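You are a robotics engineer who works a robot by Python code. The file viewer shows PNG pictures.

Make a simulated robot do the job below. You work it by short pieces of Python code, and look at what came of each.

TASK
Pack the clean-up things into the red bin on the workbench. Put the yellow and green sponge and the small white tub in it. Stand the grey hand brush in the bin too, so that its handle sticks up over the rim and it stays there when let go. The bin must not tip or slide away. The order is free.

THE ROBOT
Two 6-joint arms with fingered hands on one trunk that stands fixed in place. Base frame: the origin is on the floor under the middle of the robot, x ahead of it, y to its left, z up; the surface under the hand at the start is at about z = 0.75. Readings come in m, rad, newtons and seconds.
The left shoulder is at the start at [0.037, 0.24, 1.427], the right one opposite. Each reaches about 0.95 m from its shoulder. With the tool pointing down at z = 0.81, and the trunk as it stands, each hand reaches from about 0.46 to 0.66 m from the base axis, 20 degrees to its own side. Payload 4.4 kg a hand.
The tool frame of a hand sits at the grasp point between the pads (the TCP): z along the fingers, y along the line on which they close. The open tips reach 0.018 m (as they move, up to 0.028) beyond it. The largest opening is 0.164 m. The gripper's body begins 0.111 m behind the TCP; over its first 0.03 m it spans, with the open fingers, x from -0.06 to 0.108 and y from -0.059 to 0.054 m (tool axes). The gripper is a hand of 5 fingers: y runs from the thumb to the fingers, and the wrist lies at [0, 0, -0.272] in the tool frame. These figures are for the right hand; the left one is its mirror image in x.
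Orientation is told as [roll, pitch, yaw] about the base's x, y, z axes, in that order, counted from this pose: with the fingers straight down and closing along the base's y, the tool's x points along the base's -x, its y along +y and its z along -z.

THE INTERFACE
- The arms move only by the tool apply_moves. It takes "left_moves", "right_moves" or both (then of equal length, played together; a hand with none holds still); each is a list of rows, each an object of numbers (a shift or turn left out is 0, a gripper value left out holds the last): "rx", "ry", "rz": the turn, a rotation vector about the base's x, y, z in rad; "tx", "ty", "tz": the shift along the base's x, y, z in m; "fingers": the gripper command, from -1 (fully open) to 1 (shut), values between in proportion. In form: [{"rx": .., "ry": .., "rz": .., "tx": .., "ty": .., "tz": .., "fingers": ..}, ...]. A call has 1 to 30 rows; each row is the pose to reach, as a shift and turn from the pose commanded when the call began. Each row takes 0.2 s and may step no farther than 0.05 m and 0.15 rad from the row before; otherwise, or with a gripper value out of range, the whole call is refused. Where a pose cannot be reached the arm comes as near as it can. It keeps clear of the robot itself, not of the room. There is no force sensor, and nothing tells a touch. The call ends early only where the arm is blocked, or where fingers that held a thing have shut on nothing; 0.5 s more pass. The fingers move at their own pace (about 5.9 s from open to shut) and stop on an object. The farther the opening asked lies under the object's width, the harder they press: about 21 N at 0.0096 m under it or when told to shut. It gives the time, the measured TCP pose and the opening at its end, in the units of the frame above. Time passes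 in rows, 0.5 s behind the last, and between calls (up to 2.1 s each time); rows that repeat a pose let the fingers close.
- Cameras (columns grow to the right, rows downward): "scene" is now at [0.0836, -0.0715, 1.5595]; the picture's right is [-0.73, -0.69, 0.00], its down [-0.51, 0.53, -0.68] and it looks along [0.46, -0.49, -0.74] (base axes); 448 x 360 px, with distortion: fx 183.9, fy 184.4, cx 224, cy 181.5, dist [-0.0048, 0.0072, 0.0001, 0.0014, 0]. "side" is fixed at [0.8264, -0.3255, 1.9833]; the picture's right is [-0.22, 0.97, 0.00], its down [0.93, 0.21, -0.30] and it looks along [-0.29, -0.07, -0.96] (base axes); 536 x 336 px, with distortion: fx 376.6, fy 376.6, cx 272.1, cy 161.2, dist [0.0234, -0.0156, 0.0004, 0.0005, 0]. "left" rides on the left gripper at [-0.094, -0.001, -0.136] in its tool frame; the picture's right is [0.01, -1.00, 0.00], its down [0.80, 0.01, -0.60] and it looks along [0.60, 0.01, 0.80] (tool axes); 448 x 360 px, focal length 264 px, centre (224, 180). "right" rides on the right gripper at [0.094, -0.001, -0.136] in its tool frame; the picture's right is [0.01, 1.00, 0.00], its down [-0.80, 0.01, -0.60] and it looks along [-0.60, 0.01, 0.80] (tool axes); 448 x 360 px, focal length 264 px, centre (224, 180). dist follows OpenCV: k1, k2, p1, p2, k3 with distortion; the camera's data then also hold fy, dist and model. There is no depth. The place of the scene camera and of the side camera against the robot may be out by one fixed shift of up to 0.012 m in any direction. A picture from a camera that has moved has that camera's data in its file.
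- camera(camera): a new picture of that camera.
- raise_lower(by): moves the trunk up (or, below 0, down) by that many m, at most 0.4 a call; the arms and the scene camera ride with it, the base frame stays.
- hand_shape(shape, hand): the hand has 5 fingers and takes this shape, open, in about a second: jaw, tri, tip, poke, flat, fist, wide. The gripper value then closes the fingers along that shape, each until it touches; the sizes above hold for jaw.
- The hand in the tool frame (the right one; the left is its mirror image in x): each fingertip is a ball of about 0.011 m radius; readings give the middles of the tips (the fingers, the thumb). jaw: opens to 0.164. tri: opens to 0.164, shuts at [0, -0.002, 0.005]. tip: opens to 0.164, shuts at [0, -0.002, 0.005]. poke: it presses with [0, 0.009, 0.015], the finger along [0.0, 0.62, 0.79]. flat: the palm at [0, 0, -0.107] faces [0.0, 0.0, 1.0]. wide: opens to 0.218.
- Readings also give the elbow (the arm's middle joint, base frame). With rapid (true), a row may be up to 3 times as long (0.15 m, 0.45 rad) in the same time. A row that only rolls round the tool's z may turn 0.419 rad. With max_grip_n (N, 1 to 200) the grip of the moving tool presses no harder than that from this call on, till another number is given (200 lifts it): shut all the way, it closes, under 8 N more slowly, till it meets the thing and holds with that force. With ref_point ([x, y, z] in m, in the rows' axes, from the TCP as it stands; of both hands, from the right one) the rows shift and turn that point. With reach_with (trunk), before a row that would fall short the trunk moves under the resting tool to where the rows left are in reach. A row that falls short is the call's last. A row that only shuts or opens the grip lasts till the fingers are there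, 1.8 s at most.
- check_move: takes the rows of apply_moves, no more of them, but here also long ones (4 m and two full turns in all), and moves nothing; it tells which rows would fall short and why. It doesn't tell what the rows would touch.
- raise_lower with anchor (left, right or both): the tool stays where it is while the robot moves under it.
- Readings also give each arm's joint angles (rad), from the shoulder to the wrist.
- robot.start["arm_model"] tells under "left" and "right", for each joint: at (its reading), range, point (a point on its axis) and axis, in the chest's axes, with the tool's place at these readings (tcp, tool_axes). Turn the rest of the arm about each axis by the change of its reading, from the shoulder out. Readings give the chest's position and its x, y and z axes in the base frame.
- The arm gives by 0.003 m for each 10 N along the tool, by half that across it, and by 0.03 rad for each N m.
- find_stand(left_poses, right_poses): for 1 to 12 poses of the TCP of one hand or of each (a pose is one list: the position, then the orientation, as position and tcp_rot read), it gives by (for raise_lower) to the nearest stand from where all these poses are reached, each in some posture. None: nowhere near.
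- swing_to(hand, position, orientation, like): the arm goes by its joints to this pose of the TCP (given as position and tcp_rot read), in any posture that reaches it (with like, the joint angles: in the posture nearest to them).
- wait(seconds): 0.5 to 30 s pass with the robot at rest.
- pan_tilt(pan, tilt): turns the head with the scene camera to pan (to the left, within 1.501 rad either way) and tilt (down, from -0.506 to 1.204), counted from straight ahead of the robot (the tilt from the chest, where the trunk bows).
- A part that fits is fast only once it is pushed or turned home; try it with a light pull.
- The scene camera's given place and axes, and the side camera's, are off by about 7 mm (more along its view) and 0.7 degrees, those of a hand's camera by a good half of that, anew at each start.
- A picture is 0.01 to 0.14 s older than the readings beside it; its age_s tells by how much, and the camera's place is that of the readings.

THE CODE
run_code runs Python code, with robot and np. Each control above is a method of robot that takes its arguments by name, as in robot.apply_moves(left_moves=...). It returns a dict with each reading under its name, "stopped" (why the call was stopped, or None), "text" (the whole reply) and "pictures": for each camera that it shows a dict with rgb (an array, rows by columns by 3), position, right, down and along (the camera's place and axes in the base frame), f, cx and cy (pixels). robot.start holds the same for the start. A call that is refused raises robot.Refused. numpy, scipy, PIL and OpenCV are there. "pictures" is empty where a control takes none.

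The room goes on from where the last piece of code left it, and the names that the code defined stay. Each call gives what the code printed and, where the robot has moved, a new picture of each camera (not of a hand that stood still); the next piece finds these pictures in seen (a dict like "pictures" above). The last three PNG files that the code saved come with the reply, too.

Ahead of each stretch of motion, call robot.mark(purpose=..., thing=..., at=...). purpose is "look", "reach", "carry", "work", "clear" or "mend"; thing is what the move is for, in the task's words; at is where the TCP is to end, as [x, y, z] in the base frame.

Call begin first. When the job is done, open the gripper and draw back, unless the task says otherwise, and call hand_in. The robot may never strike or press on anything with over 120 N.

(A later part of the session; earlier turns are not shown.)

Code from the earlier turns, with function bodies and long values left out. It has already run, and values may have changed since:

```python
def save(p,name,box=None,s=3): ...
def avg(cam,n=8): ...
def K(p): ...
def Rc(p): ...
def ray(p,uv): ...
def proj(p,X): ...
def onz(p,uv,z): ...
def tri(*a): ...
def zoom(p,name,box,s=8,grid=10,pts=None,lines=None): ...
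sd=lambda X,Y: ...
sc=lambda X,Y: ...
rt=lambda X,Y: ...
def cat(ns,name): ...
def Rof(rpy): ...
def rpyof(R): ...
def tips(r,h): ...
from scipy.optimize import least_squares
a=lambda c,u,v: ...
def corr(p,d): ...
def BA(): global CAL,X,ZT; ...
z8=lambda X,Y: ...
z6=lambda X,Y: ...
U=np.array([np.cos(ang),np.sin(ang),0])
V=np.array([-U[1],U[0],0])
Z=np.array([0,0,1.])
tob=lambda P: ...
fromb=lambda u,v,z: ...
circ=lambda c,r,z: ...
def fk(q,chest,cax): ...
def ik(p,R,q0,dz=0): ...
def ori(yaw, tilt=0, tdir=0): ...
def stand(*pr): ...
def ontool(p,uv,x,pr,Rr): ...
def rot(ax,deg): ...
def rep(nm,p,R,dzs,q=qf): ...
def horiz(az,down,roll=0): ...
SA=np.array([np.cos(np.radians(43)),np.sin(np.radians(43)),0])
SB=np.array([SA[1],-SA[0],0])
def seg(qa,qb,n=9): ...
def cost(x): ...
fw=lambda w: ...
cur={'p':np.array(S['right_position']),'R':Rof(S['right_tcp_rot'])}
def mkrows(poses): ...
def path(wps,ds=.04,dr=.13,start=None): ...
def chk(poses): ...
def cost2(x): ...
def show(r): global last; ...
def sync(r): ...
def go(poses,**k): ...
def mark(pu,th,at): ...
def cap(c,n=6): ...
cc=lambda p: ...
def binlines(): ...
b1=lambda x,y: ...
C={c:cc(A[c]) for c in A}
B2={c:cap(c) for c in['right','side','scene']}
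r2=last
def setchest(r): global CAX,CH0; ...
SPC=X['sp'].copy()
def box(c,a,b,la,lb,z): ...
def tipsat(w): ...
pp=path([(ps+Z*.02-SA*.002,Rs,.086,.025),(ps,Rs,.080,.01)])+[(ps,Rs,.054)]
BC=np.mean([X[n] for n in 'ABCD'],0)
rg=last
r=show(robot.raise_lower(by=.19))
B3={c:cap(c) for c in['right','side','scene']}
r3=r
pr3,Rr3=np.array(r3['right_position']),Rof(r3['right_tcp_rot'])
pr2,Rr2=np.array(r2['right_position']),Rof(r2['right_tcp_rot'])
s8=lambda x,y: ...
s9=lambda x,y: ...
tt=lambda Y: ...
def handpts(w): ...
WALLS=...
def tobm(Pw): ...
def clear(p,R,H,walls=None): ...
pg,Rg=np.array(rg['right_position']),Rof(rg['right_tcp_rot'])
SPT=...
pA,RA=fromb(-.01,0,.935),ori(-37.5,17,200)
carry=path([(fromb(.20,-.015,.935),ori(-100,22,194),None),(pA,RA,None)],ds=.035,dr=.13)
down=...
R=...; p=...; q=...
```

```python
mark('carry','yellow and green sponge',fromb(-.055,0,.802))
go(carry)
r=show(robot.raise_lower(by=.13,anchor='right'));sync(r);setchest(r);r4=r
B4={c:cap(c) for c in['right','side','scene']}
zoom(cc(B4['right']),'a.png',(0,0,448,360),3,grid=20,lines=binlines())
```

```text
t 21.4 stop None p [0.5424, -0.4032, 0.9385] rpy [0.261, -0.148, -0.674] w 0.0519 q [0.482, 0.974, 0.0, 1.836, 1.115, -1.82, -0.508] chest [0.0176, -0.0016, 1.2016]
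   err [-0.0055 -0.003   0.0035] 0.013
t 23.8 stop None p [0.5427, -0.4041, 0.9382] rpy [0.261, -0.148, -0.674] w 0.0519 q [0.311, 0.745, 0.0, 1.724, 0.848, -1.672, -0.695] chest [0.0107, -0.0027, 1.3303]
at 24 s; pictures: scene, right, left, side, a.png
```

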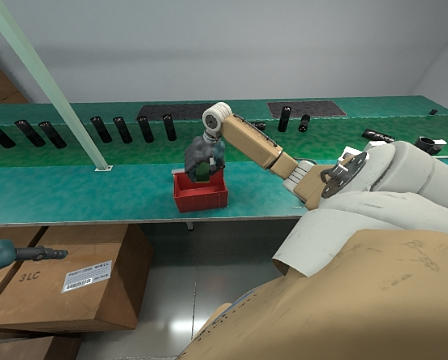

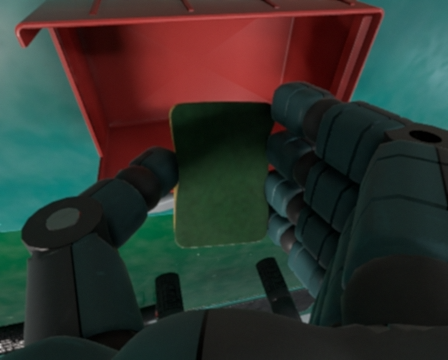

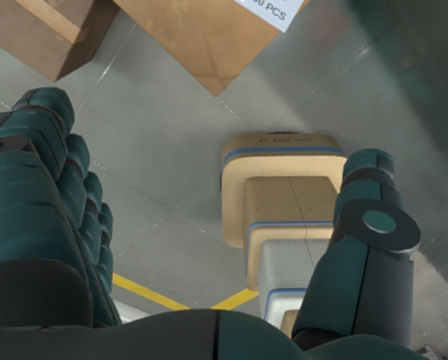

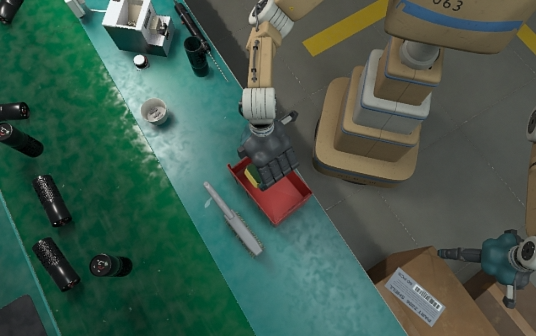

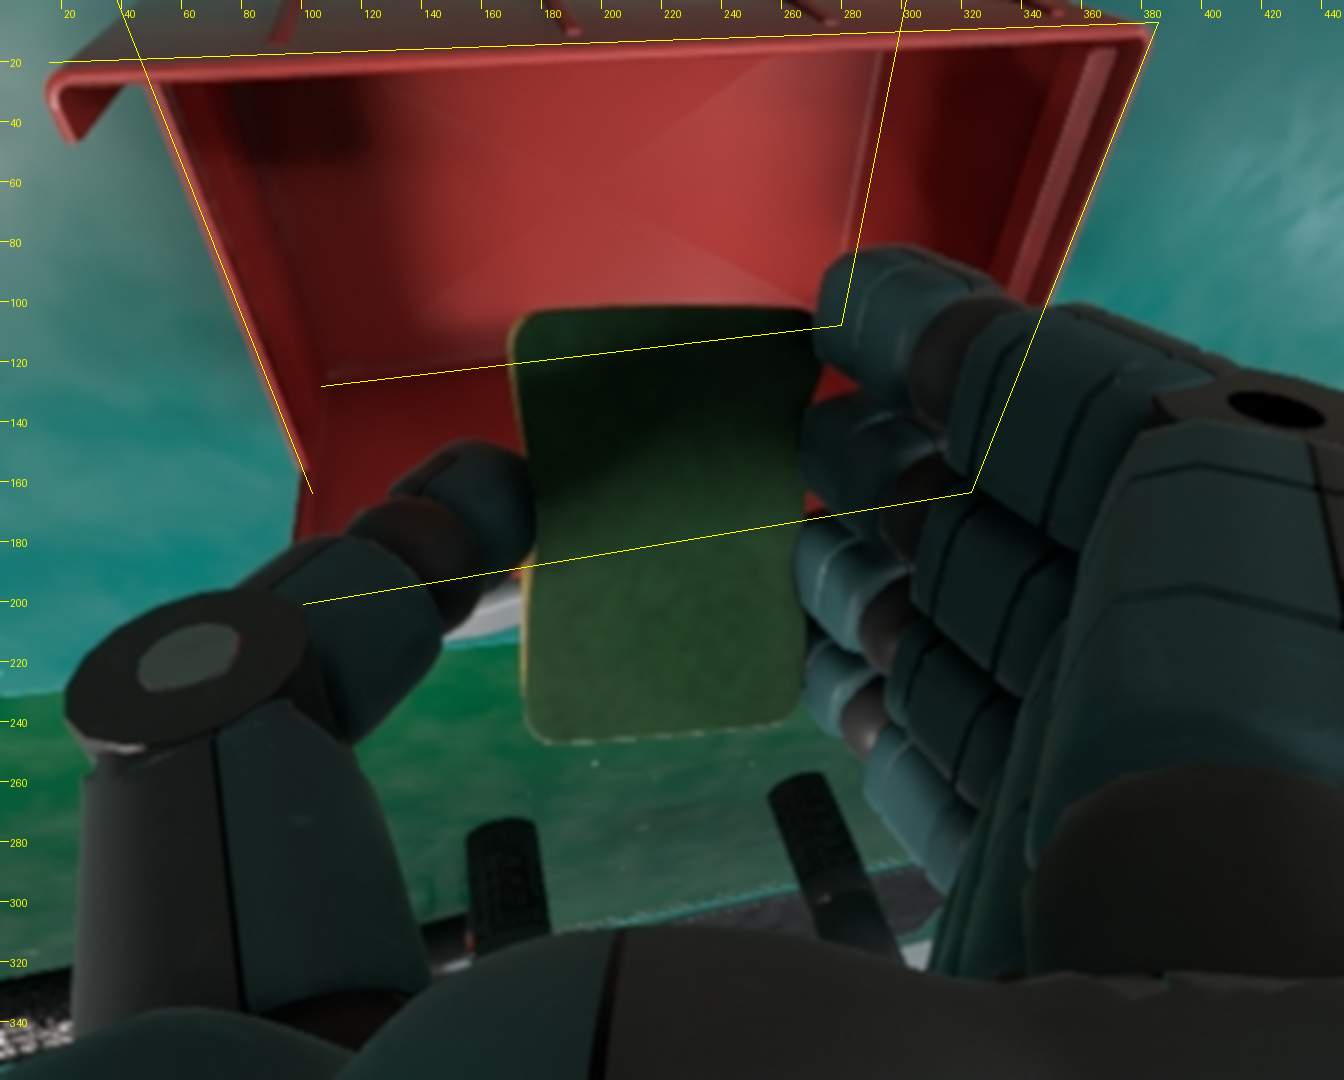

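```python
Rp=ori(-37.5,25,52.5)
down=path([(fromb(-.018,.001,.89),ori(-37.5,0,52.5),None),(fromb(-.032,.001,.845),ori(-37.5,12,52.5),None),(fromb(-.055,.001,.805),Rp,None,.014)],ds=.02,dr=.08)
chk(down)
mark('carry','yellow and green sponge',fromb(-.055,0,.803))
r=go(down)
def state(r,w=None):
    p,R=np.array(r['right_position']),Rof(r['right_tcp_rot']);print('bin frame',tob(p),clear(p,R,handpts(w or r['right_width'])));print(tobm(tips(r,'right')));return p,R
p,R=state(r)
B5={c:cap(c) for c in['right','side']}
zoom(cc(B5['right']),'a.png',(0,0,448,360),2,grid=20,lines=binlines());zoom(cc(B5['side']),'b.png',(200,110,340,250),6)
```

```text
11 every row is in reach
right fingertips at the last pose, as now bent (base frame): [[0.505, -0.383, 0.784], [0.528, -0.4, 0.784], [0.551, -0.417, 0.784], [0.574, -0.435, 0.784], [0.497, -0.465, 0.819]]
t 26.4 stop None p [0.5205, -0.4362, 0.8064] rpy [-0.441, 0.003, -0.648] w 0.0519 q [0.597, 0.328, 0.0, 1.018, -0.038, -1.864, -0.983] chest [0.0122, -0.0001, 1.3305]
   err [ 0.0007 -0.0009  0.0014] 0.009
bin frame [-0.0553 -0.0002  0.8064] {'near': 13, 'far': 13, 'low': 7, 'floor': 19}
[[-0.0235  0.0438  0.7848]
 [-0.0243  0.0142  0.7848]
 [-0.0239 -0.0143  0.7838]
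 [-0.0237 -0.0425  0.7848]
 [-0.0938  0.      0.8207]]
at 26 s; pictures: scene, right, side, a.png, b.png
```

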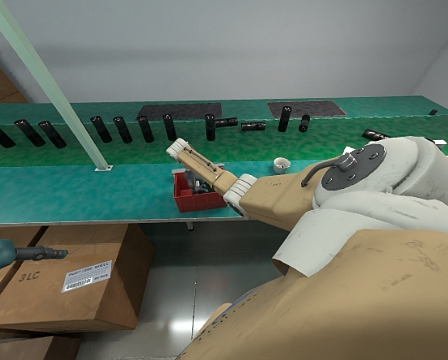

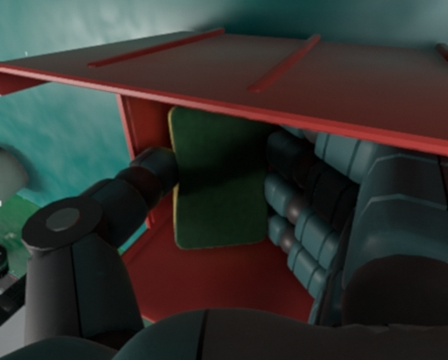

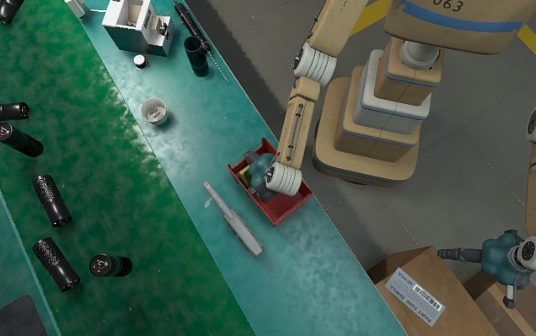

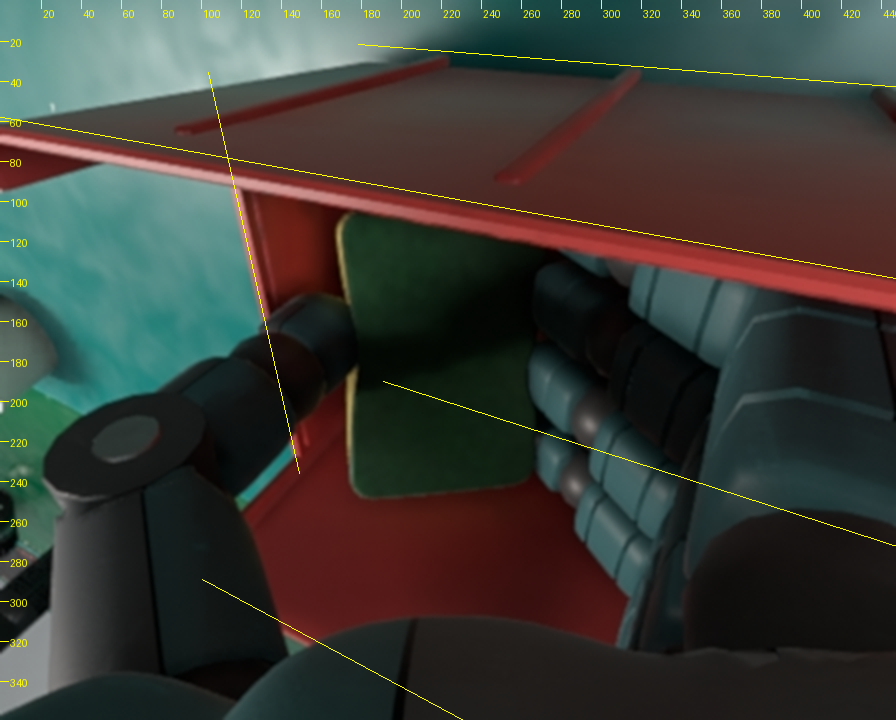

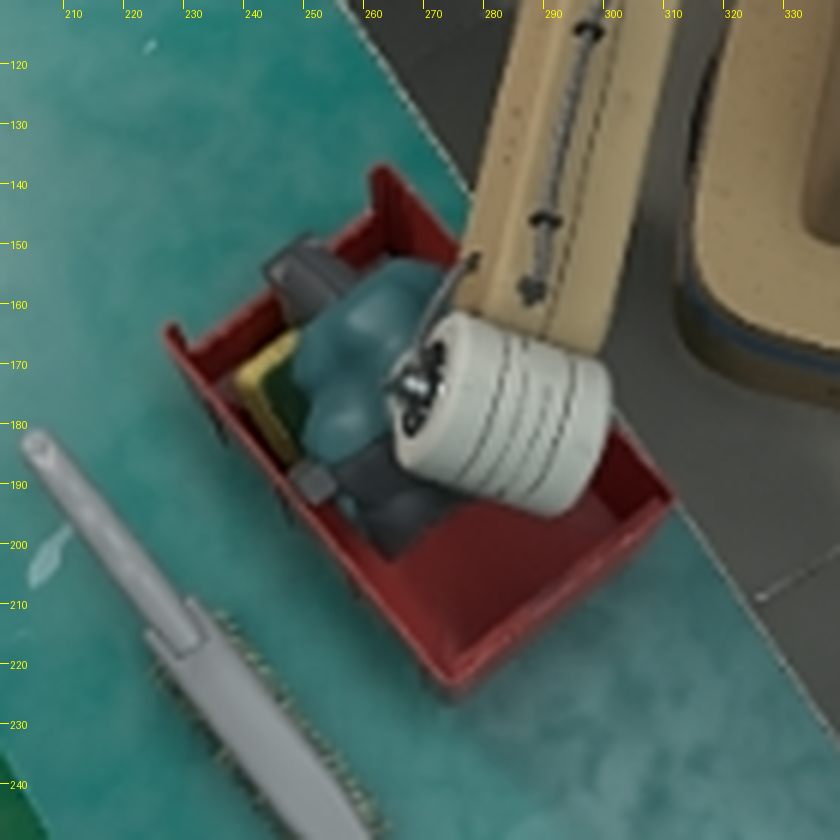

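```python
p0=cur['p'].copy();p1=p0+Rp[:,1]*.011-Z*.003
mark('clear','yellow and green sponge',p1)
r=go([(p0+(p1-p0)*i/5,Rp,.080) for i in range(1,6)]);state(r)
B5={c:cap(c) for c in['right','side']}
def bright(p,g=.6):
    q=dict(p);q['rgb']=(255*(p['rgb']/255.)**g).astype(np.uint8);return q
zoom(bright(cc(B5['right'])),'a.png',(0,0,448,360),2,grid=20);zoom(bright(cc(B5['side'])),'b.png',(200,110,340,250),6)
```

```text
t 27.8 stop None p [0.5264, -0.4273, 0.7979] rpy [-0.44, 0.0, -0.648] w 0.0792 q [0.616, 0.311, 0.0, 0.97, -0.051, -1.834, -0.97] chest [0.0118, -0.0001, 1.3305]
   err [0.0006 0.0001 0.0005] 0.007
bin frame [-0.0446  0.0006  0.7979] {'near': 12, 'far': 14, 'low': 5, 'floor': 5}
[[-0.0013  0.044   0.7713]
 [-0.0011  0.0148  0.7705]
 [-0.0011 -0.0133  0.7703]
 [-0.0013 -0.0426  0.771 ]
 [-0.095   0.0002  0.8172]]
at 28 s; pictures: scene, right, side, a.png, b.png
```

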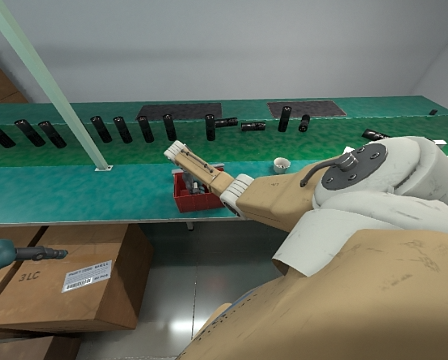

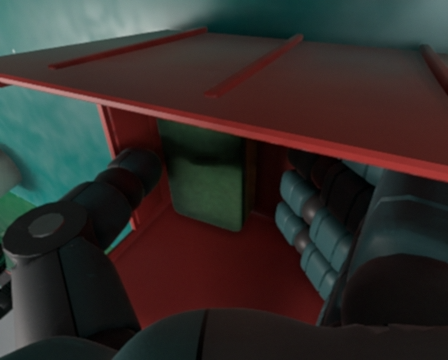

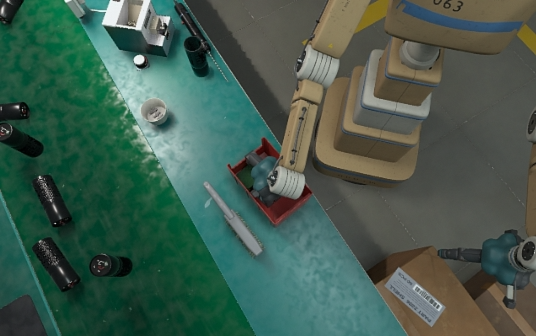

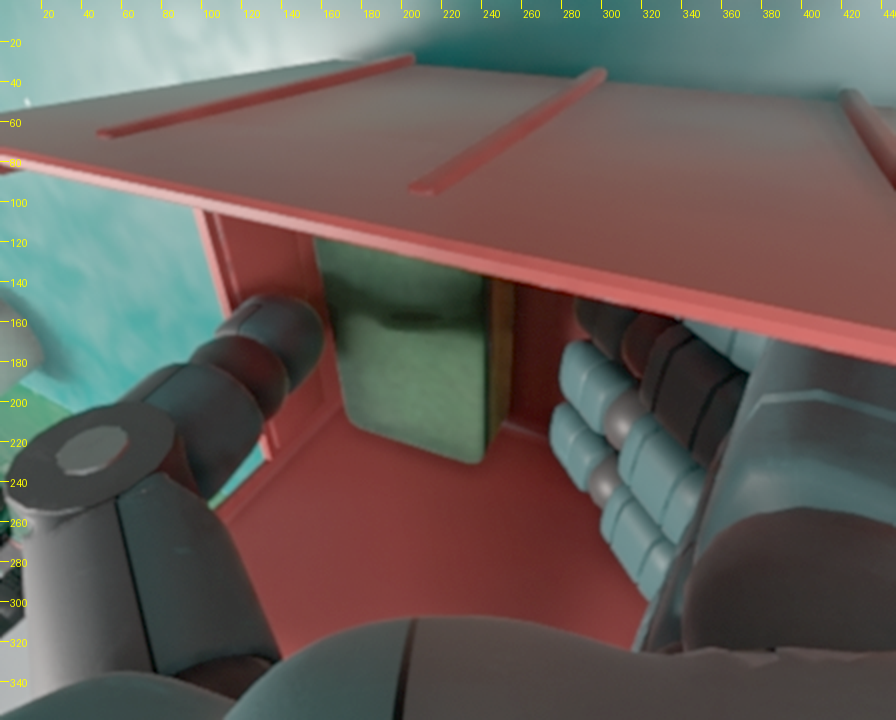

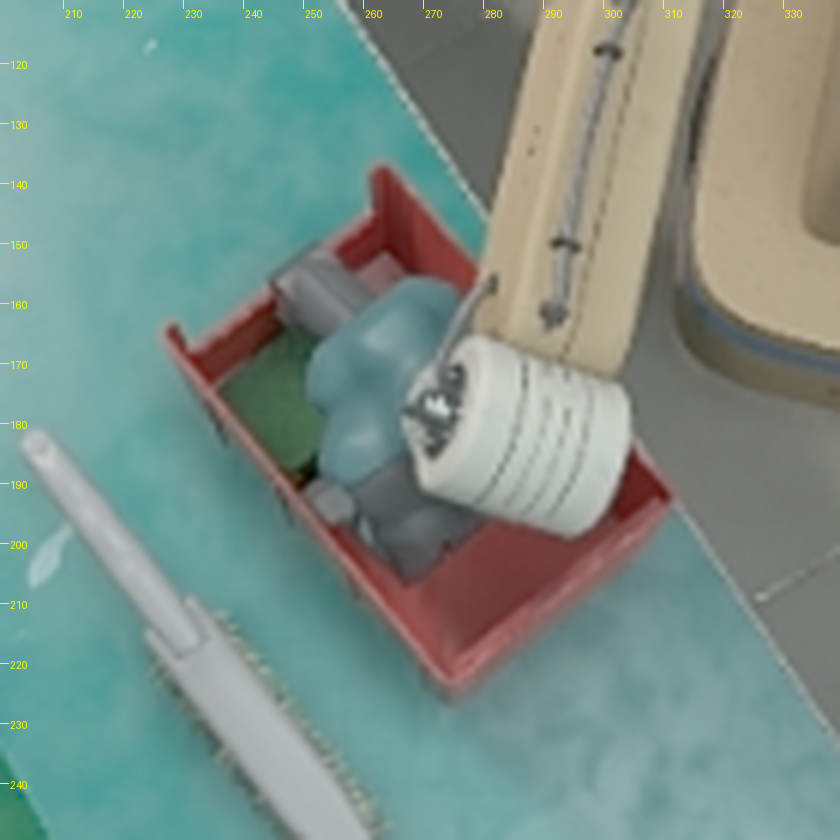

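```python
pc=cc(B5['right'])
for uv in [(157,120),(173,211),(240,231),(242,140)]: print(tob(onz(pc,uv,.783)))
for uv in [(256,142),(253,205)]: print('low',tob(onz(pc,uv,.754)))
print('floor/far wall',[tob(onz(pc,(262,214),z)) for z in(.752,.754,.758)])
TUB=X['tub'].copy()
print('bottle top',tri((cc(B2['side']),(192.5,44)),(C['scene'],(310,189.5))))
for dz in [-.08,-.12,-.16,-.2,-.24]:
    print(dz,[(t,ik(np.r_[TUB[:2],.793],ori(-58,t,122),[.45,1.3,0,.7,1.05,-1.5,-1.3],dz)[0][3].round(2)) for t in [4,6,8,10,12]])
```

```text
[-0.1028  0.0191  0.783 ]
[-0.1    -0.0668  0.783 ]
[-0.036 -0.062  0.783]
[-0.039   0.0188  0.783 ]
low [-0.0387  0.0032  0.754 ]
low [-0.0359 -0.0578  0.754 ]
floor/far wall [array([-0.0274, -0.0668,  0.752 ]), array([-0.027 , -0.0648,  0.754 ]), array([-0.026 , -0.0609,  0.758 ])]
bottle top (array([ 0.1787, -0.7386,  0.9103]), [0.0004, 0.0004])
-0.08 [(4, np.float64(0.2)), (6, np.float64(0.2)), (8, np.float64(0.2)), (10, np.float64(0.44)), (12, np.float64(0.58))]
-0.12 [(4, np.float64(0.2)), (6, np.float64(0.2)), (8, np.float64(0.48)), (10, np.float64(0.61)), (12, np.float64(0.71))]
-0.16 [(4, np.float64(0.2)), (6, np.float64(0.46)), (8, np.float64(0.6)), (10, np.float64(0.71)), (12, np.float64(0.79))]
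-0.2 [(4, np.float64(0.37)), (6, np.float64(0.55)), (8, np.float64(0.67)), (10, np.float64(0.77)), (12, np.float64(0.85))]
-0.24 [(4, np.float64(0.45)), (6, np.float64(0.6)), (8, np.float64(0.71)), (10, np.float64(0.8)), (12, np.float64(0.88))]
at 28 s; pictures: none, as the robot has not moved
```

```python
Rt=ori(-58,8,122)
T=tipsat(.083)@Rt.T
pt=np.r_[TUB[:2],0]-(Rt@[0,-.002,.005]);pt[2]=.75+.038-T[4,2];print(pt,T[:,2]+pt[2]-.75)
out=path([(fromb(-.028,0,.845),ori(-37.5,12,52.5),None,.025),(fromb(-.025,0,.90),ori(-37.5,0,52.5),None,.03)],dr=.1)
out+=path([(fromb(-.07,-.02,.94),ori(-41,5,150),.118,.035),(pt+Z*.195,Rt,.118,.045)],start=out[-1][:2])
q=last['right_joint angles']
for i,(p,R,w) in enumerate(out): q,e=ik(p,R,q);print(tob(p).round(3),q.round(2),round(e,3),clear(p,R,handpts(w or .08)))
c=robot.check_move(right_moves=mkrows(out))['text'];print(c);assert 'every row is in reach' in c
mark('reach','small white tub',pt)
go(out)
r=show(robot.raise_lower(by=-.15));sync(r);setchest(r);r6=r
B6={c:cap(c) for c in['right','side','scene']}
L=[circ(TUB,.045,.7965),circ(TUB,.037,.75)]
zoom(cc(B6['right']),'a.png',(130,60,320,240),5,lines=L);zoom(bright(cc(B6['side'])),'b.png',(200,110,340,250),6,lines=binlines()[1:2])
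```

```text
[ 0.3889 -0.8378  0.791 ] [0.0281 0.0321 0.036  0.04   0.038 ]
[-0.039  0.001  0.813] [ 0.61  0.34  0.    1.02  0.04 -1.84 -0.97] 0.0 {'near': 12, 'far': 14, 'low': 11, 'floor': 23}
[-0.034  0.     0.829] [ 0.58  0.38  0.    1.12  0.13 -1.87 -0.96] 0.0 {'near': 13, 'far': 13, 'low': 22}
[-0.028 -0.     0.845] [ 0.56  0.42  0.    1.2   0.23 -1.89 -0.94] 0.0 {'near': 14, 'far': 14}
[-0.027  0.     0.863] [ 0.54  0.46  0.    1.28  0.34 -1.91 -0.92] 0.0 {'near': 15, 'far': 15}
[-0.026 -0.     0.882] [ 0.52  0.52  0.    1.35  0.45 -1.91 -0.89] 0.0 {'near': 16, 'far': 16}
[-0.025 -0.     0.9  ] [ 0.5   0.57  0.    1.41  0.57 -1.91 -0.85] 0.0 {'near': 23, 'far': 23}
[-0.047 -0.01   0.92 ] [ 0.47  0.64  0.    1.48  0.63 -1.9  -0.81] 0.0 {}
[-0.07 -0.02  0.94] [ 0.44  0.72  0.    1.53  0.69 -1.89 -0.76] 0.0 {}
[-0.113 -0.033  0.945] [ 0.4   0.83  0.    1.52  0.78 -1.84 -0.76] 0.0 {}
[-0.155 -0.047  0.95 ] [ 0.35  0.93  0.    1.49  0.86 -1.78 -0.76] 0.0 {}
[-0.198 -0.06   0.955] [ 0.31  1.02  0.    1.45  0.94 -1.72 -0.78] 0.0 {}
[-0.241 -0.073  0.96 ] [ 0.28  1.1   0.    1.38  1.01 -1.66 -0.82] 0.0 {}
[-0.283 -0.087  0.966] [ 0.25  1.17  0.    1.3   1.06 -1.6  -0.87] 0.0 {}
[-0.326 -0.1    0.971] [ 0.24  1.22  0.    1.2   1.1  -1.56 -0.94] 0.0 {}
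[-0.369 -0.114  0.976] [ 0.26  1.25  0.    1.07  1.12 -1.53 -1.02] 0.0 {}
[-0.411 -0.127  0.981] [ 0.31  1.27  0.    0.9   1.11 -1.5  -1.13] 0.0 {}
[-0.454 -0.14   0.986] [ 0.42  1.27  0.    0.67  1.05 -1.48 -1.28] 0.0 {}
every row is in reach
right fingertips at the last pose, as now bent (base frame): [[0.41, -0.774, 0.975], [0.426, -0.799, 0.979], [0.44, -0.822, 0.982], [0.456, -0.846, 0.987], [0.344, -0.866, 0.983]]
t 31.6 stop None p [0.3895, -0.841, 0.9883] rpy [0.007, -0.127, -1.012] w 0.1179 q [0.389, 1.292, 0.0, 0.71, 1.098, -1.492, -1.264] chest [0.0099, -0.0056, 1.3296]
   err [ 0.0006 -0.0032  0.0023] 0.014
t 34.1 stop None p [0.3898, -0.8383, 0.8382] rpy [-0.002, -0.138, -1.009] w 0.1179 q [0.333, 1.325, 0.0, 0.782, 1.162, -1.471, -1.22] chest [0.0175, -0.0041, 1.1805]
at 34 s; pictures: scene, right, left, side, a.png, b.png
```

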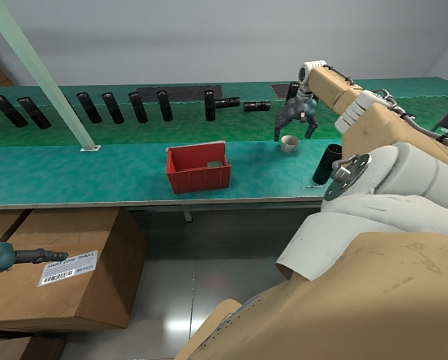

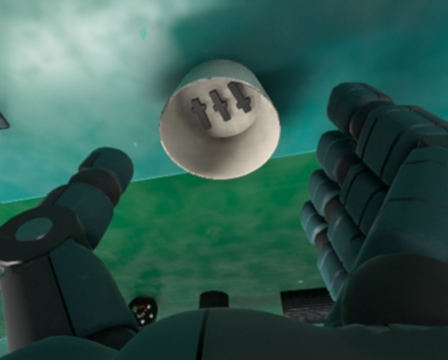

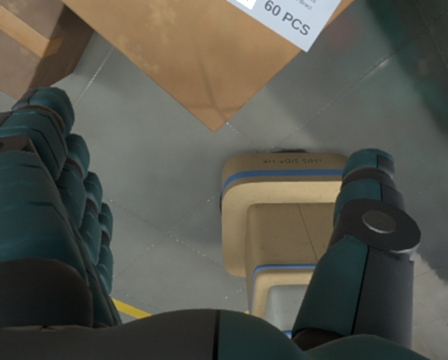

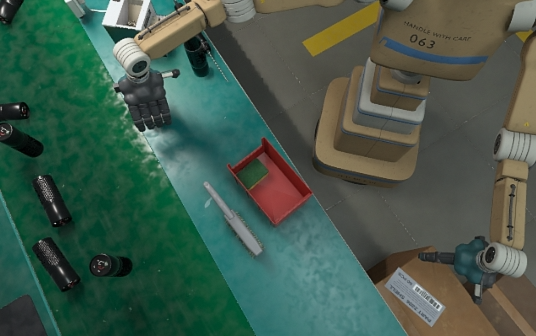

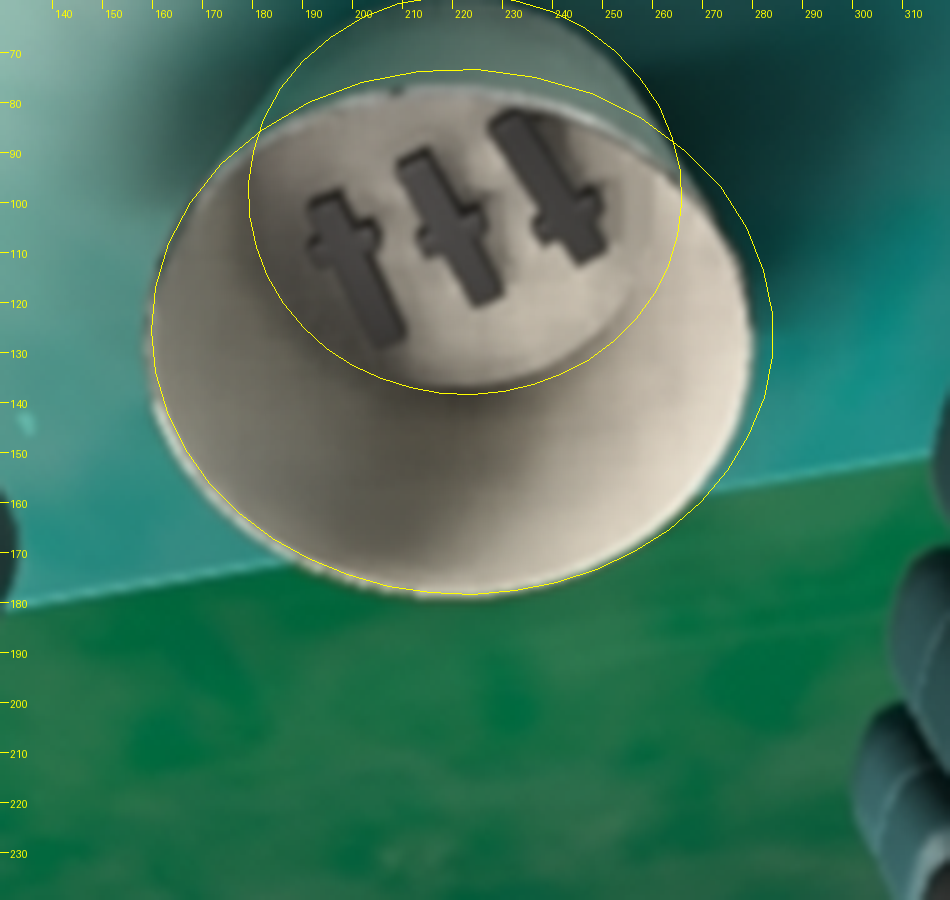

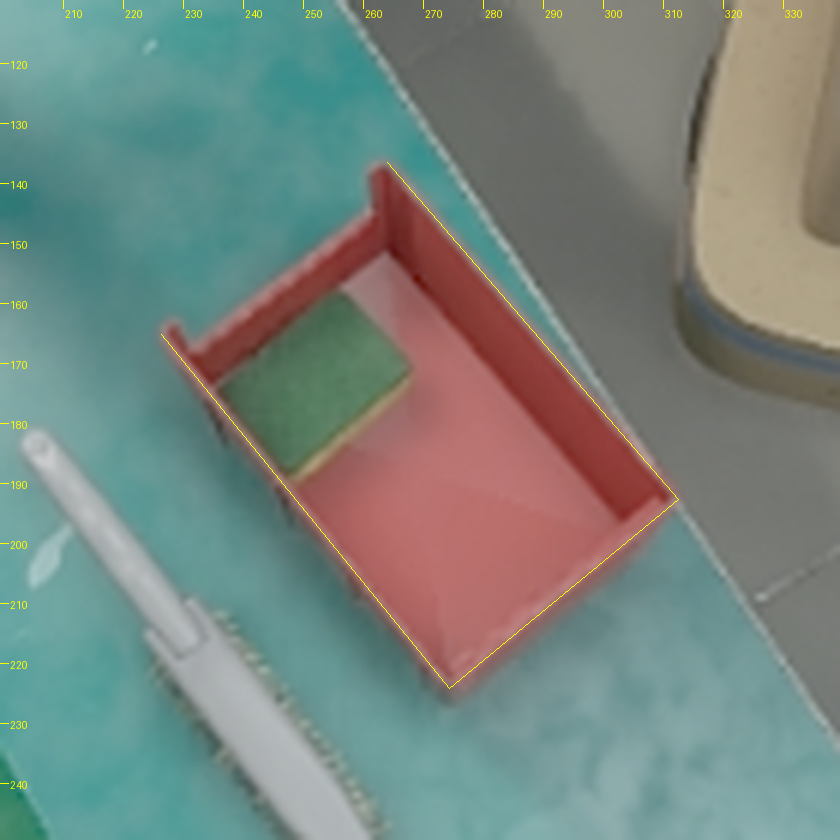

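```python
rim=[(cc(B6['right']),(x/5+130-.5,y/5+60-.5)) for x,y in [(144,340),(165,445),(250,540),(450,601),(620,552),(725,450),(754,340),(715,215),(570,108),(430,84),(290,115),(190,205)]]
rim+=[(C['right'],((x-1000)/6-.5,y/6+20-.5)) for x,y in [(1061,190),(1170,78),(1412,310),(1295,424),(1130,335),(1330,150)]]
def fitrim(rim,x0): 
    s=least_squares(lambda x:[np.linalg.norm(onz(p,u,x[2])[:2]-x[:2])-x[3] for p,u in rim],x0);return s.x,np.abs(s.fun).max()
x,e=fitrim(rim,np.r_[TUB,.045]);print(x,e)
assert np.linalg.norm(x[:3]-TUB)<.005
TUB=x[:3];Ht=min(x[2],.7965)-.75
pt=np.r_[TUB[:2],0]-(Rt@[0,-.002,.005]);pt[2]=.75+Ht-.0105-T[4,2];print(pt,T[:,2]+pt[2]-.75)
pp=path([(pt+Z*.016,Rt,.110,.018),(pt,Rt,.102,.009)])+[(pt,Rt,.072)]*2
c=robot.check_move(right_moves=mkrows(pp))['text'];assert 'every row is in reach' in c,c
mark('reach','small white tub',pt)
r=go(pp,max_grip_n=9);print(r['right_fingertips']);rgt=r
G2=cap('right');zoom(cc(G2),'a.png',(100,60,350,280),4,lines=[circ(TUB,x[3],x[2])])
```

```text
[ 0.389  -0.8444  0.7913  0.0458] 0.0025323530107386263
Traceback (most recent call last):
  File "code26", line 7, in <module>
    assert np.linalg.norm(x[:3]-TUB)<.005
           ^^^^^^^^^^^^^^^^^^^^^^^^^^^^^^
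AssertionError
at 34 s; pictures: none, as the robot has not moved
```

```python
for z in [.79,.793,.796,.799]:
    s=least_squares(lambda x:[np.linalg.norm(onz(p,u,z)[:2]-x[:2])-x[2] for p,u in rim[:12]],np.r_[TUB[:2],.045]);print(z,s.x,np.abs(s.fun).max())
pc=cc(B6['right'])
zoom(bright(pc),'a.png',(150,45,290,190),7)
zoom(cc(B6['scene']),'b.png',(268,112,324,160),18,pts=tips(r6,'right'),lines=[circ(TUB,.045,.7965)])
zoom(cc(B6['scene']),'c.png',(268,112,324,160),18)
```

```text
0.79 [ 0.3888 -0.8459  0.0465] 0.000847528429177867
0.793 [ 0.3877 -0.8441  0.0456] 0.0008323530372512239
0.796 [ 0.3866 -0.8423  0.0448] 0.0008171775405357018
0.799 [ 0.3856 -0.8404  0.044 ] 0.0008020018515085547
at 34 s; pictures: a.png, b.png, c.png
```

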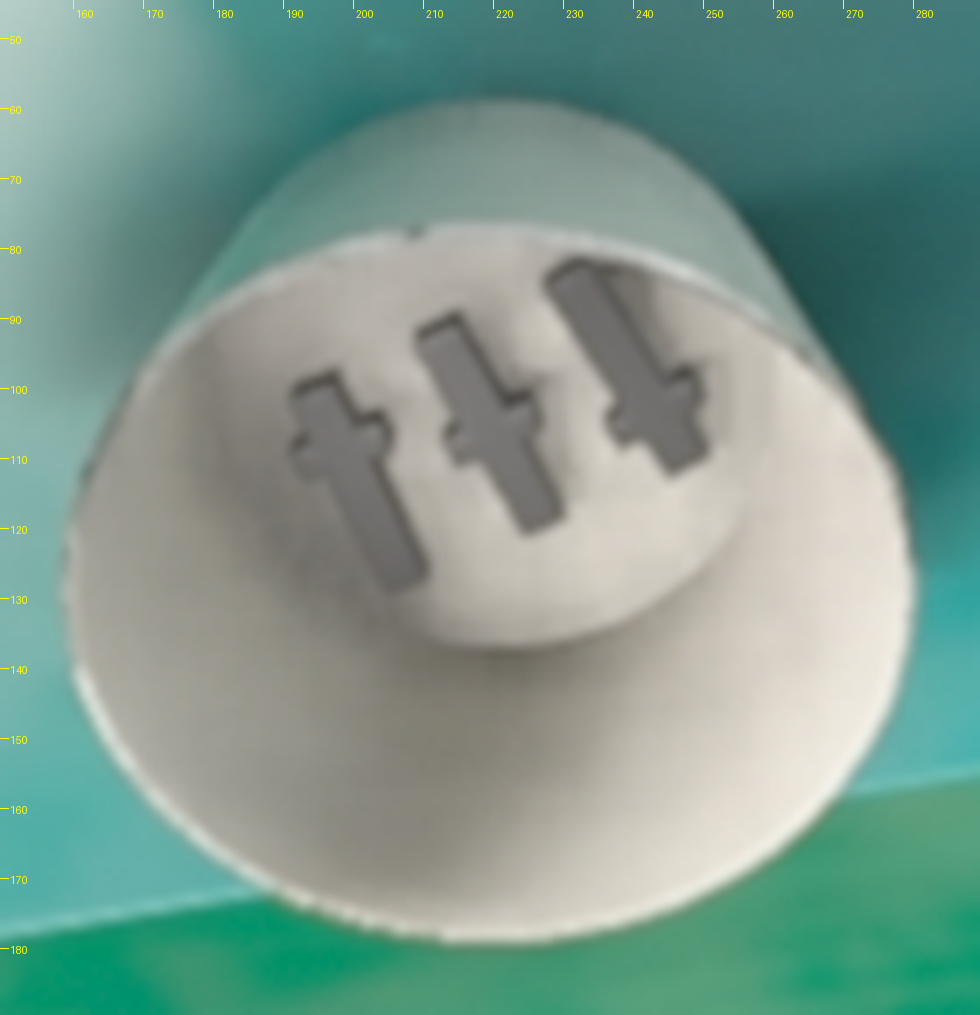

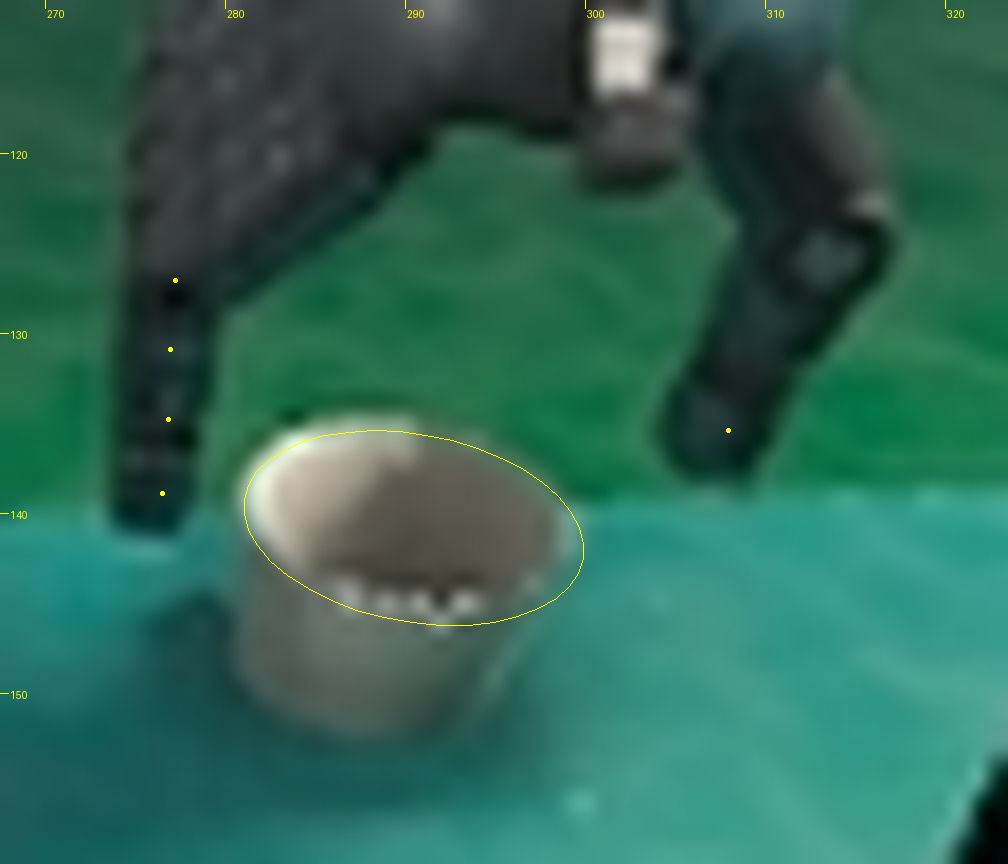

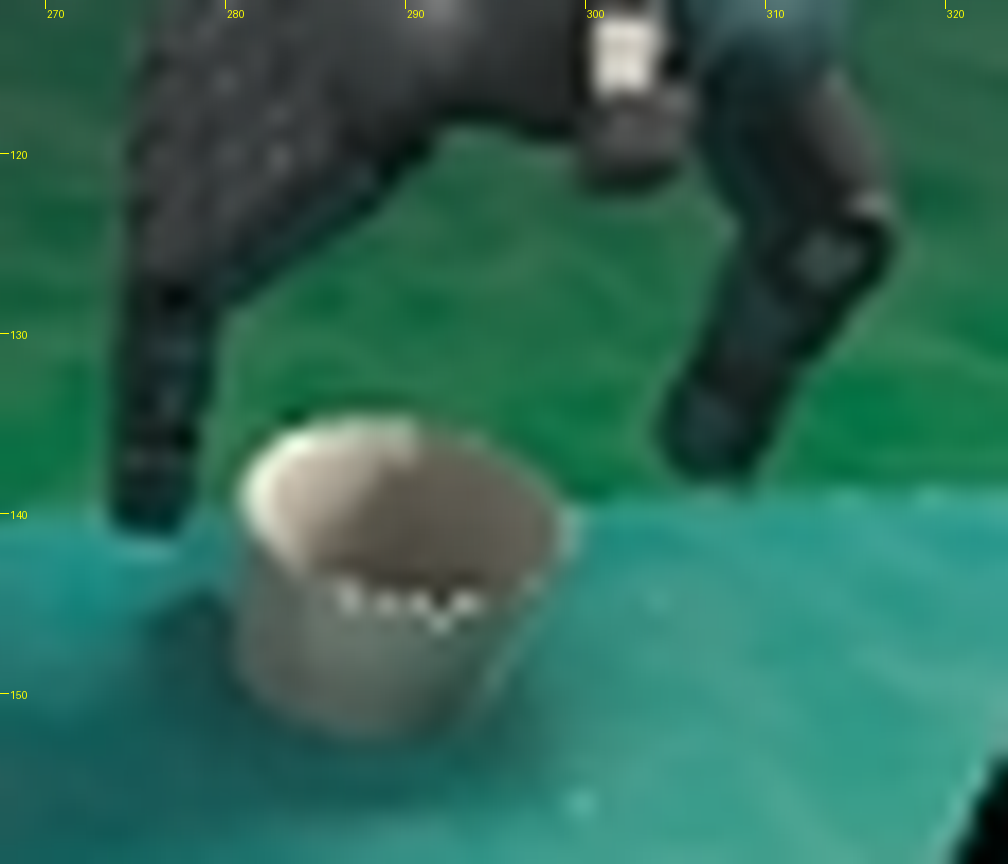

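```python
TUB=np.array([.3862,-.8408,.798])
pt=np.r_[TUB[:2],0]-(Rt@[0,-.0015,.005]);pt[2]=.75+.0365-T[4,2];print(pt,T[:,2]+pt[2]-.75)
pp=path([(pt+Z*.016,Rt,.110,.018),(pt,Rt,.102,.009)])+[(pt,Rt,.072)]
c=robot.check_move(right_moves=mkrows(pp))['text'];assert 'every row is in reach' in c,c
mark('reach','small white tub',pt)
r=go(pp,max_grip_n=10);print(r['right_fingertips']);rgt=r
G2=cap('right');zoom(cc(G2),'a.png',(100,60,350,280),4,lines=[circ(TUB,.0443,TUB[2])])
```

```text
[ 0.3871 -0.8394  0.7895] [0.0266 0.0306 0.0345 0.0385 0.0365]
t 37.5 stop None p [0.3878, -0.8381, 0.7876] rpy [-0.004, -0.137, -1.011] w 0.0751 q [0.335, 1.251, 0.0, 0.721, 1.115, -1.396, -1.253] chest [0.0178, -0.0042, 1.1804]
   err [ 0.0007  0.0013 -0.0019] 0.005
[[0.0432, 0.0477, 0.0073], [0.0143, 0.0475, 0.0067], [-0.0146, 0.0481, 0.0073], [-0.0429, 0.0475, 0.0068], [-0.0006, -0.0526, 0.0037]]
at 38 s; pictures: scene, right, side, a.png
```

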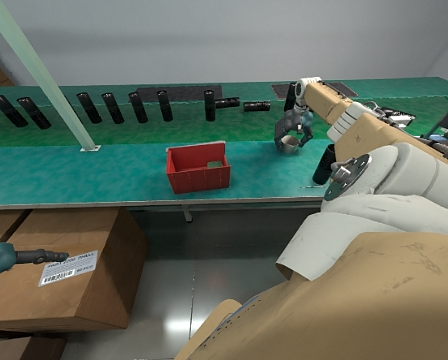

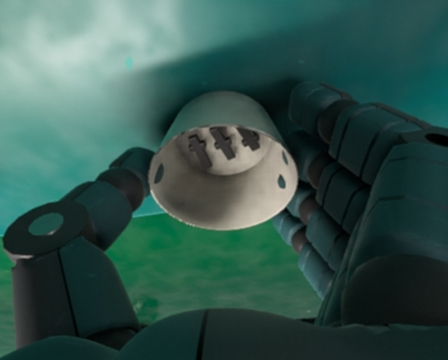

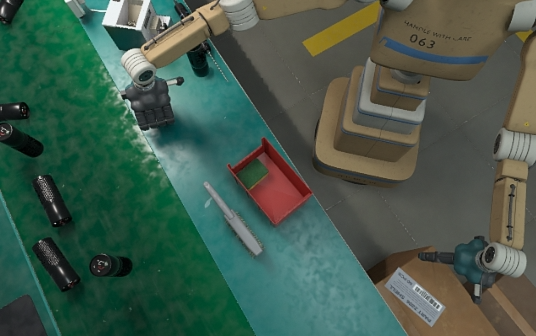

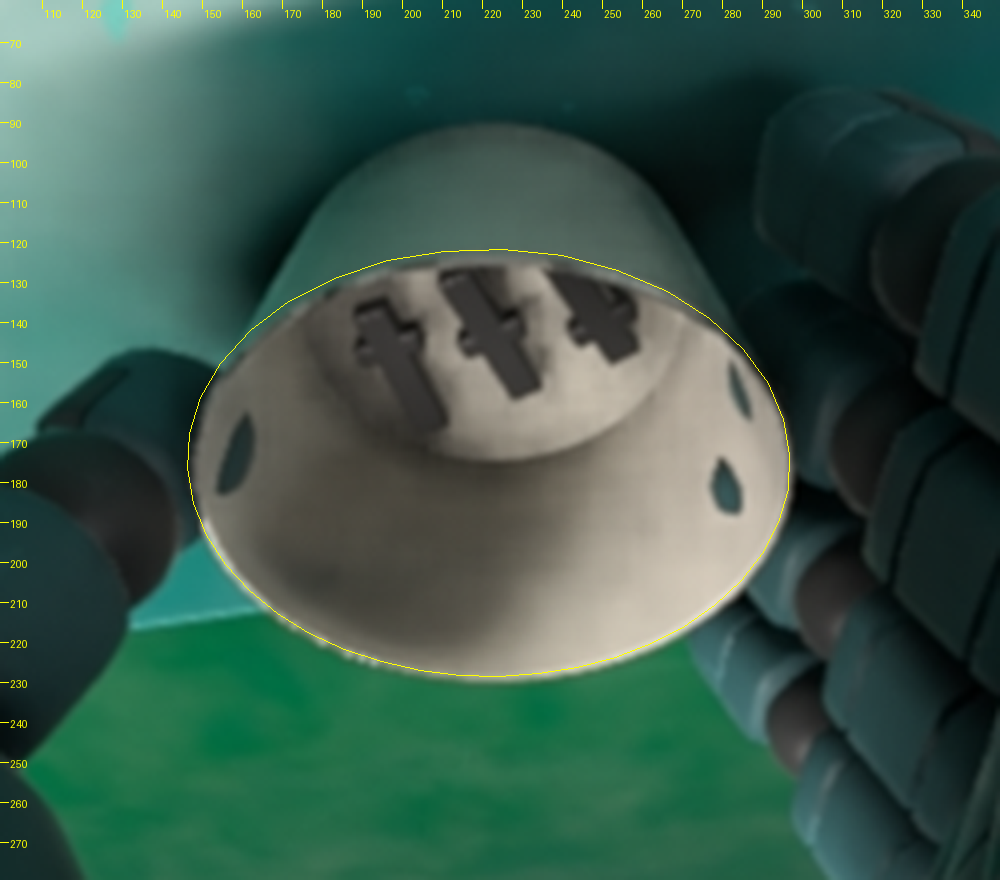

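```python
pgt,Rgt=np.array(rgt['right_position']),Rof(rgt['right_tcp_rot'])
TBT=np.array([np.r_[Rgt.T@(y-pgt),0] for z_,r_ in[(.75,.037),(.766,.0395),(.78,.0416),(.798,.0445)] for y in circ(TUB,r_,z_)])
mark('carry','small white tub',fromb(.004,0,.793))
r=show(robot.raise_lower(by=.145));sync(r);setchest(r);print(r['right_fingertips'])
G3=cap('right');zoom(cc(G3),'a.png',(100,60,350,280),4,lines=[cur['p']+TBT[-40:,:3]@cur['R'].T])
Rb=ori(-37.5,5.5,142.5)
carry=path([(fromb(-.05,-.01,.932),ori(-39,7,141),None,.04),(fromb(-.005,0,.91),Rb,None,.02)])
down=path([(fromb(.001,0,.84),Rb,None,.02),(fromb(.004,-.003,.795),Rb,None,.012)],start=carry[-1][:2])
q=last['right_joint angles']
for i,(p,R,w) in enumerate(carry+down): q,e=ik(p,R,q);print(tob(p).round(3),q.round(2),round(e,3),clear(p,R,handpts(.078)),clear(p,R,TBT))
chk(carry+down);print(tobm(p+TBT[:,:3]@R.T).reshape(4,40,3)[:,:39].mean(1))
```

```text
t 39.9 stop None p [0.3879, -0.8382, 0.9324] rpy [-0.004, -0.136, -1.009] w 0.0751 q [0.363, 1.223, 0.0, 0.679, 1.063, -1.407, -1.274] chest [0.0111, -0.0034, 1.3253]
[[0.0432, 0.0477, 0.0073], [0.0143, 0.0475, 0.0067], [-0.0146, 0.0481, 0.0073], [-0.0429, 0.0475, 0.0068], [-0.0006, -0.0526, 0.0037]]
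[-0.418 -0.128  0.932] [ 0.32  1.2   0.    0.83  1.06 -1.44 -1.18] 0.0 {} {}
[-0.381 -0.116  0.932] [ 0.25  1.2   0.    1.    1.07 -1.46 -1.07] 0.0 {} {}
[-0.345 -0.104  0.932] [ 0.23  1.18  0.    1.13  1.06 -1.5  -0.99] 0.0 {} {}
[-0.308 -0.093  0.932] [ 0.22  1.15  0.    1.24  1.04 -1.53 -0.92] 0.0 {} {}
[-0.271 -0.081  0.932] [ 0.23  1.11  0.    1.33  1.   -1.58 -0.86] 0.0 {} {}
[-0.234 -0.069  0.932] [ 0.25  1.06  0.    1.41  0.95 -1.63 -0.82] 0.0 {} {}
[-0.197 -0.057  0.932] [ 0.28  0.99  0.    1.47  0.89 -1.69 -0.79] 0.0 {} {}
[-0.16  -0.045  0.932] [ 0.32  0.92  0.    1.52  0.83 -1.75 -0.77] 0.0 {} {}
[-0.124 -0.034  0.932] [ 0.36  0.84  0.    1.55  0.75 -1.81 -0.76] 0.0 {} {'far': 23, 'p2': 23}
[-0.087 -0.022  0.932] [ 0.4   0.75  0.    1.58  0.67 -1.86 -0.76] 0.0 {} {'p2': 24}
[-0.05  -0.01   0.932] [ 0.44  0.65  0.    1.59  0.59 -1.91 -0.78] 0.0 {} {}
[-0.035 -0.007  0.925] [ 0.46  0.61  0.    1.57  0.55 -1.92 -0.79] 0.0 {} {}
[-0.02  -0.003  0.917] [ 0.47  0.57  0.    1.54  0.51 -1.92 -0.81] 0.0 {} {}
[-0.005 -0.     0.91 ] [ 0.49  0.53  0.    1.51  0.47 -1.91 -0.82] 0.0 {} {}
[-0.004  0.     0.893] [ 0.48  0.5   0.    1.49  0.45 -1.88 -0.83] 0.0 {'near': 18, 'far': 21} {}
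[-0.002  0.     0.875] [ 0.47  0.48  0.    1.45  0.43 -1.84 -0.85] 0.0 {'near': 15, 'far': 15} {}
[-0.    -0.     0.857] [ 0.46  0.47  0.    1.42  0.4  -1.8  -0.86] 0.0 {'near': 13, 'far': 15} {'far': 24}
[0.001 0.    0.84 ] [ 0.45  0.45  0.    1.38  0.38 -1.76 -0.88] 0.0 {'near': 10, 'far': 15, 'lip': 20} {'far': 24}
[ 0.002 -0.001  0.829] [ 0.45  0.44  0.    1.36  0.37 -1.73 -0.88] 0.0 {'near': 10, 'far': 14, 'lip': 15} {'far': 23}
[ 0.003 -0.001  0.818] [ 0.45  0.43  0.    1.33  0.36 -1.7  -0.89] 0.0 {'near': 9, 'far': 14, 'back': 23, 'lip': 12} {'far': 22, 'floor': 24}
[ 0.003 -0.002  0.806] [ 0.45  0.42  0.    1.3   0.35 -1.67 -0.9 ] 0.0 {'near': 9, 'far': 13, 'back': 22, 'lip': 11} {'far': 21, 'floor': 13}
[ 0.004 -0.003  0.795] [ 0.45  0.41  0.    1.26  0.34 -1.64 -0.91] 0.0 {'near': 9, 'far': 12, 'back': 21, 'lip': 11, 'floor': 18} {'far': 21, 'floor': 2}
22 every row is in reach
right fingertips at the last pose, as now bent (base frame): [[0.554, -0.327, 0.784], [0.577, -0.344, 0.787], [0.599, -0.362, 0.79], [0.621, -0.379, 0.793], [0.525, -0.433, 0.792]]
[[ 0.0014 -0.0029  0.7574]
 [ 0.0013 -0.0036  0.7733]
 [ 0.0012 -0.0041  0.7873]
 [ 0.0012 -0.0049  0.8053]]
at 40 s; pictures: scene, right, left, side, a.png
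```

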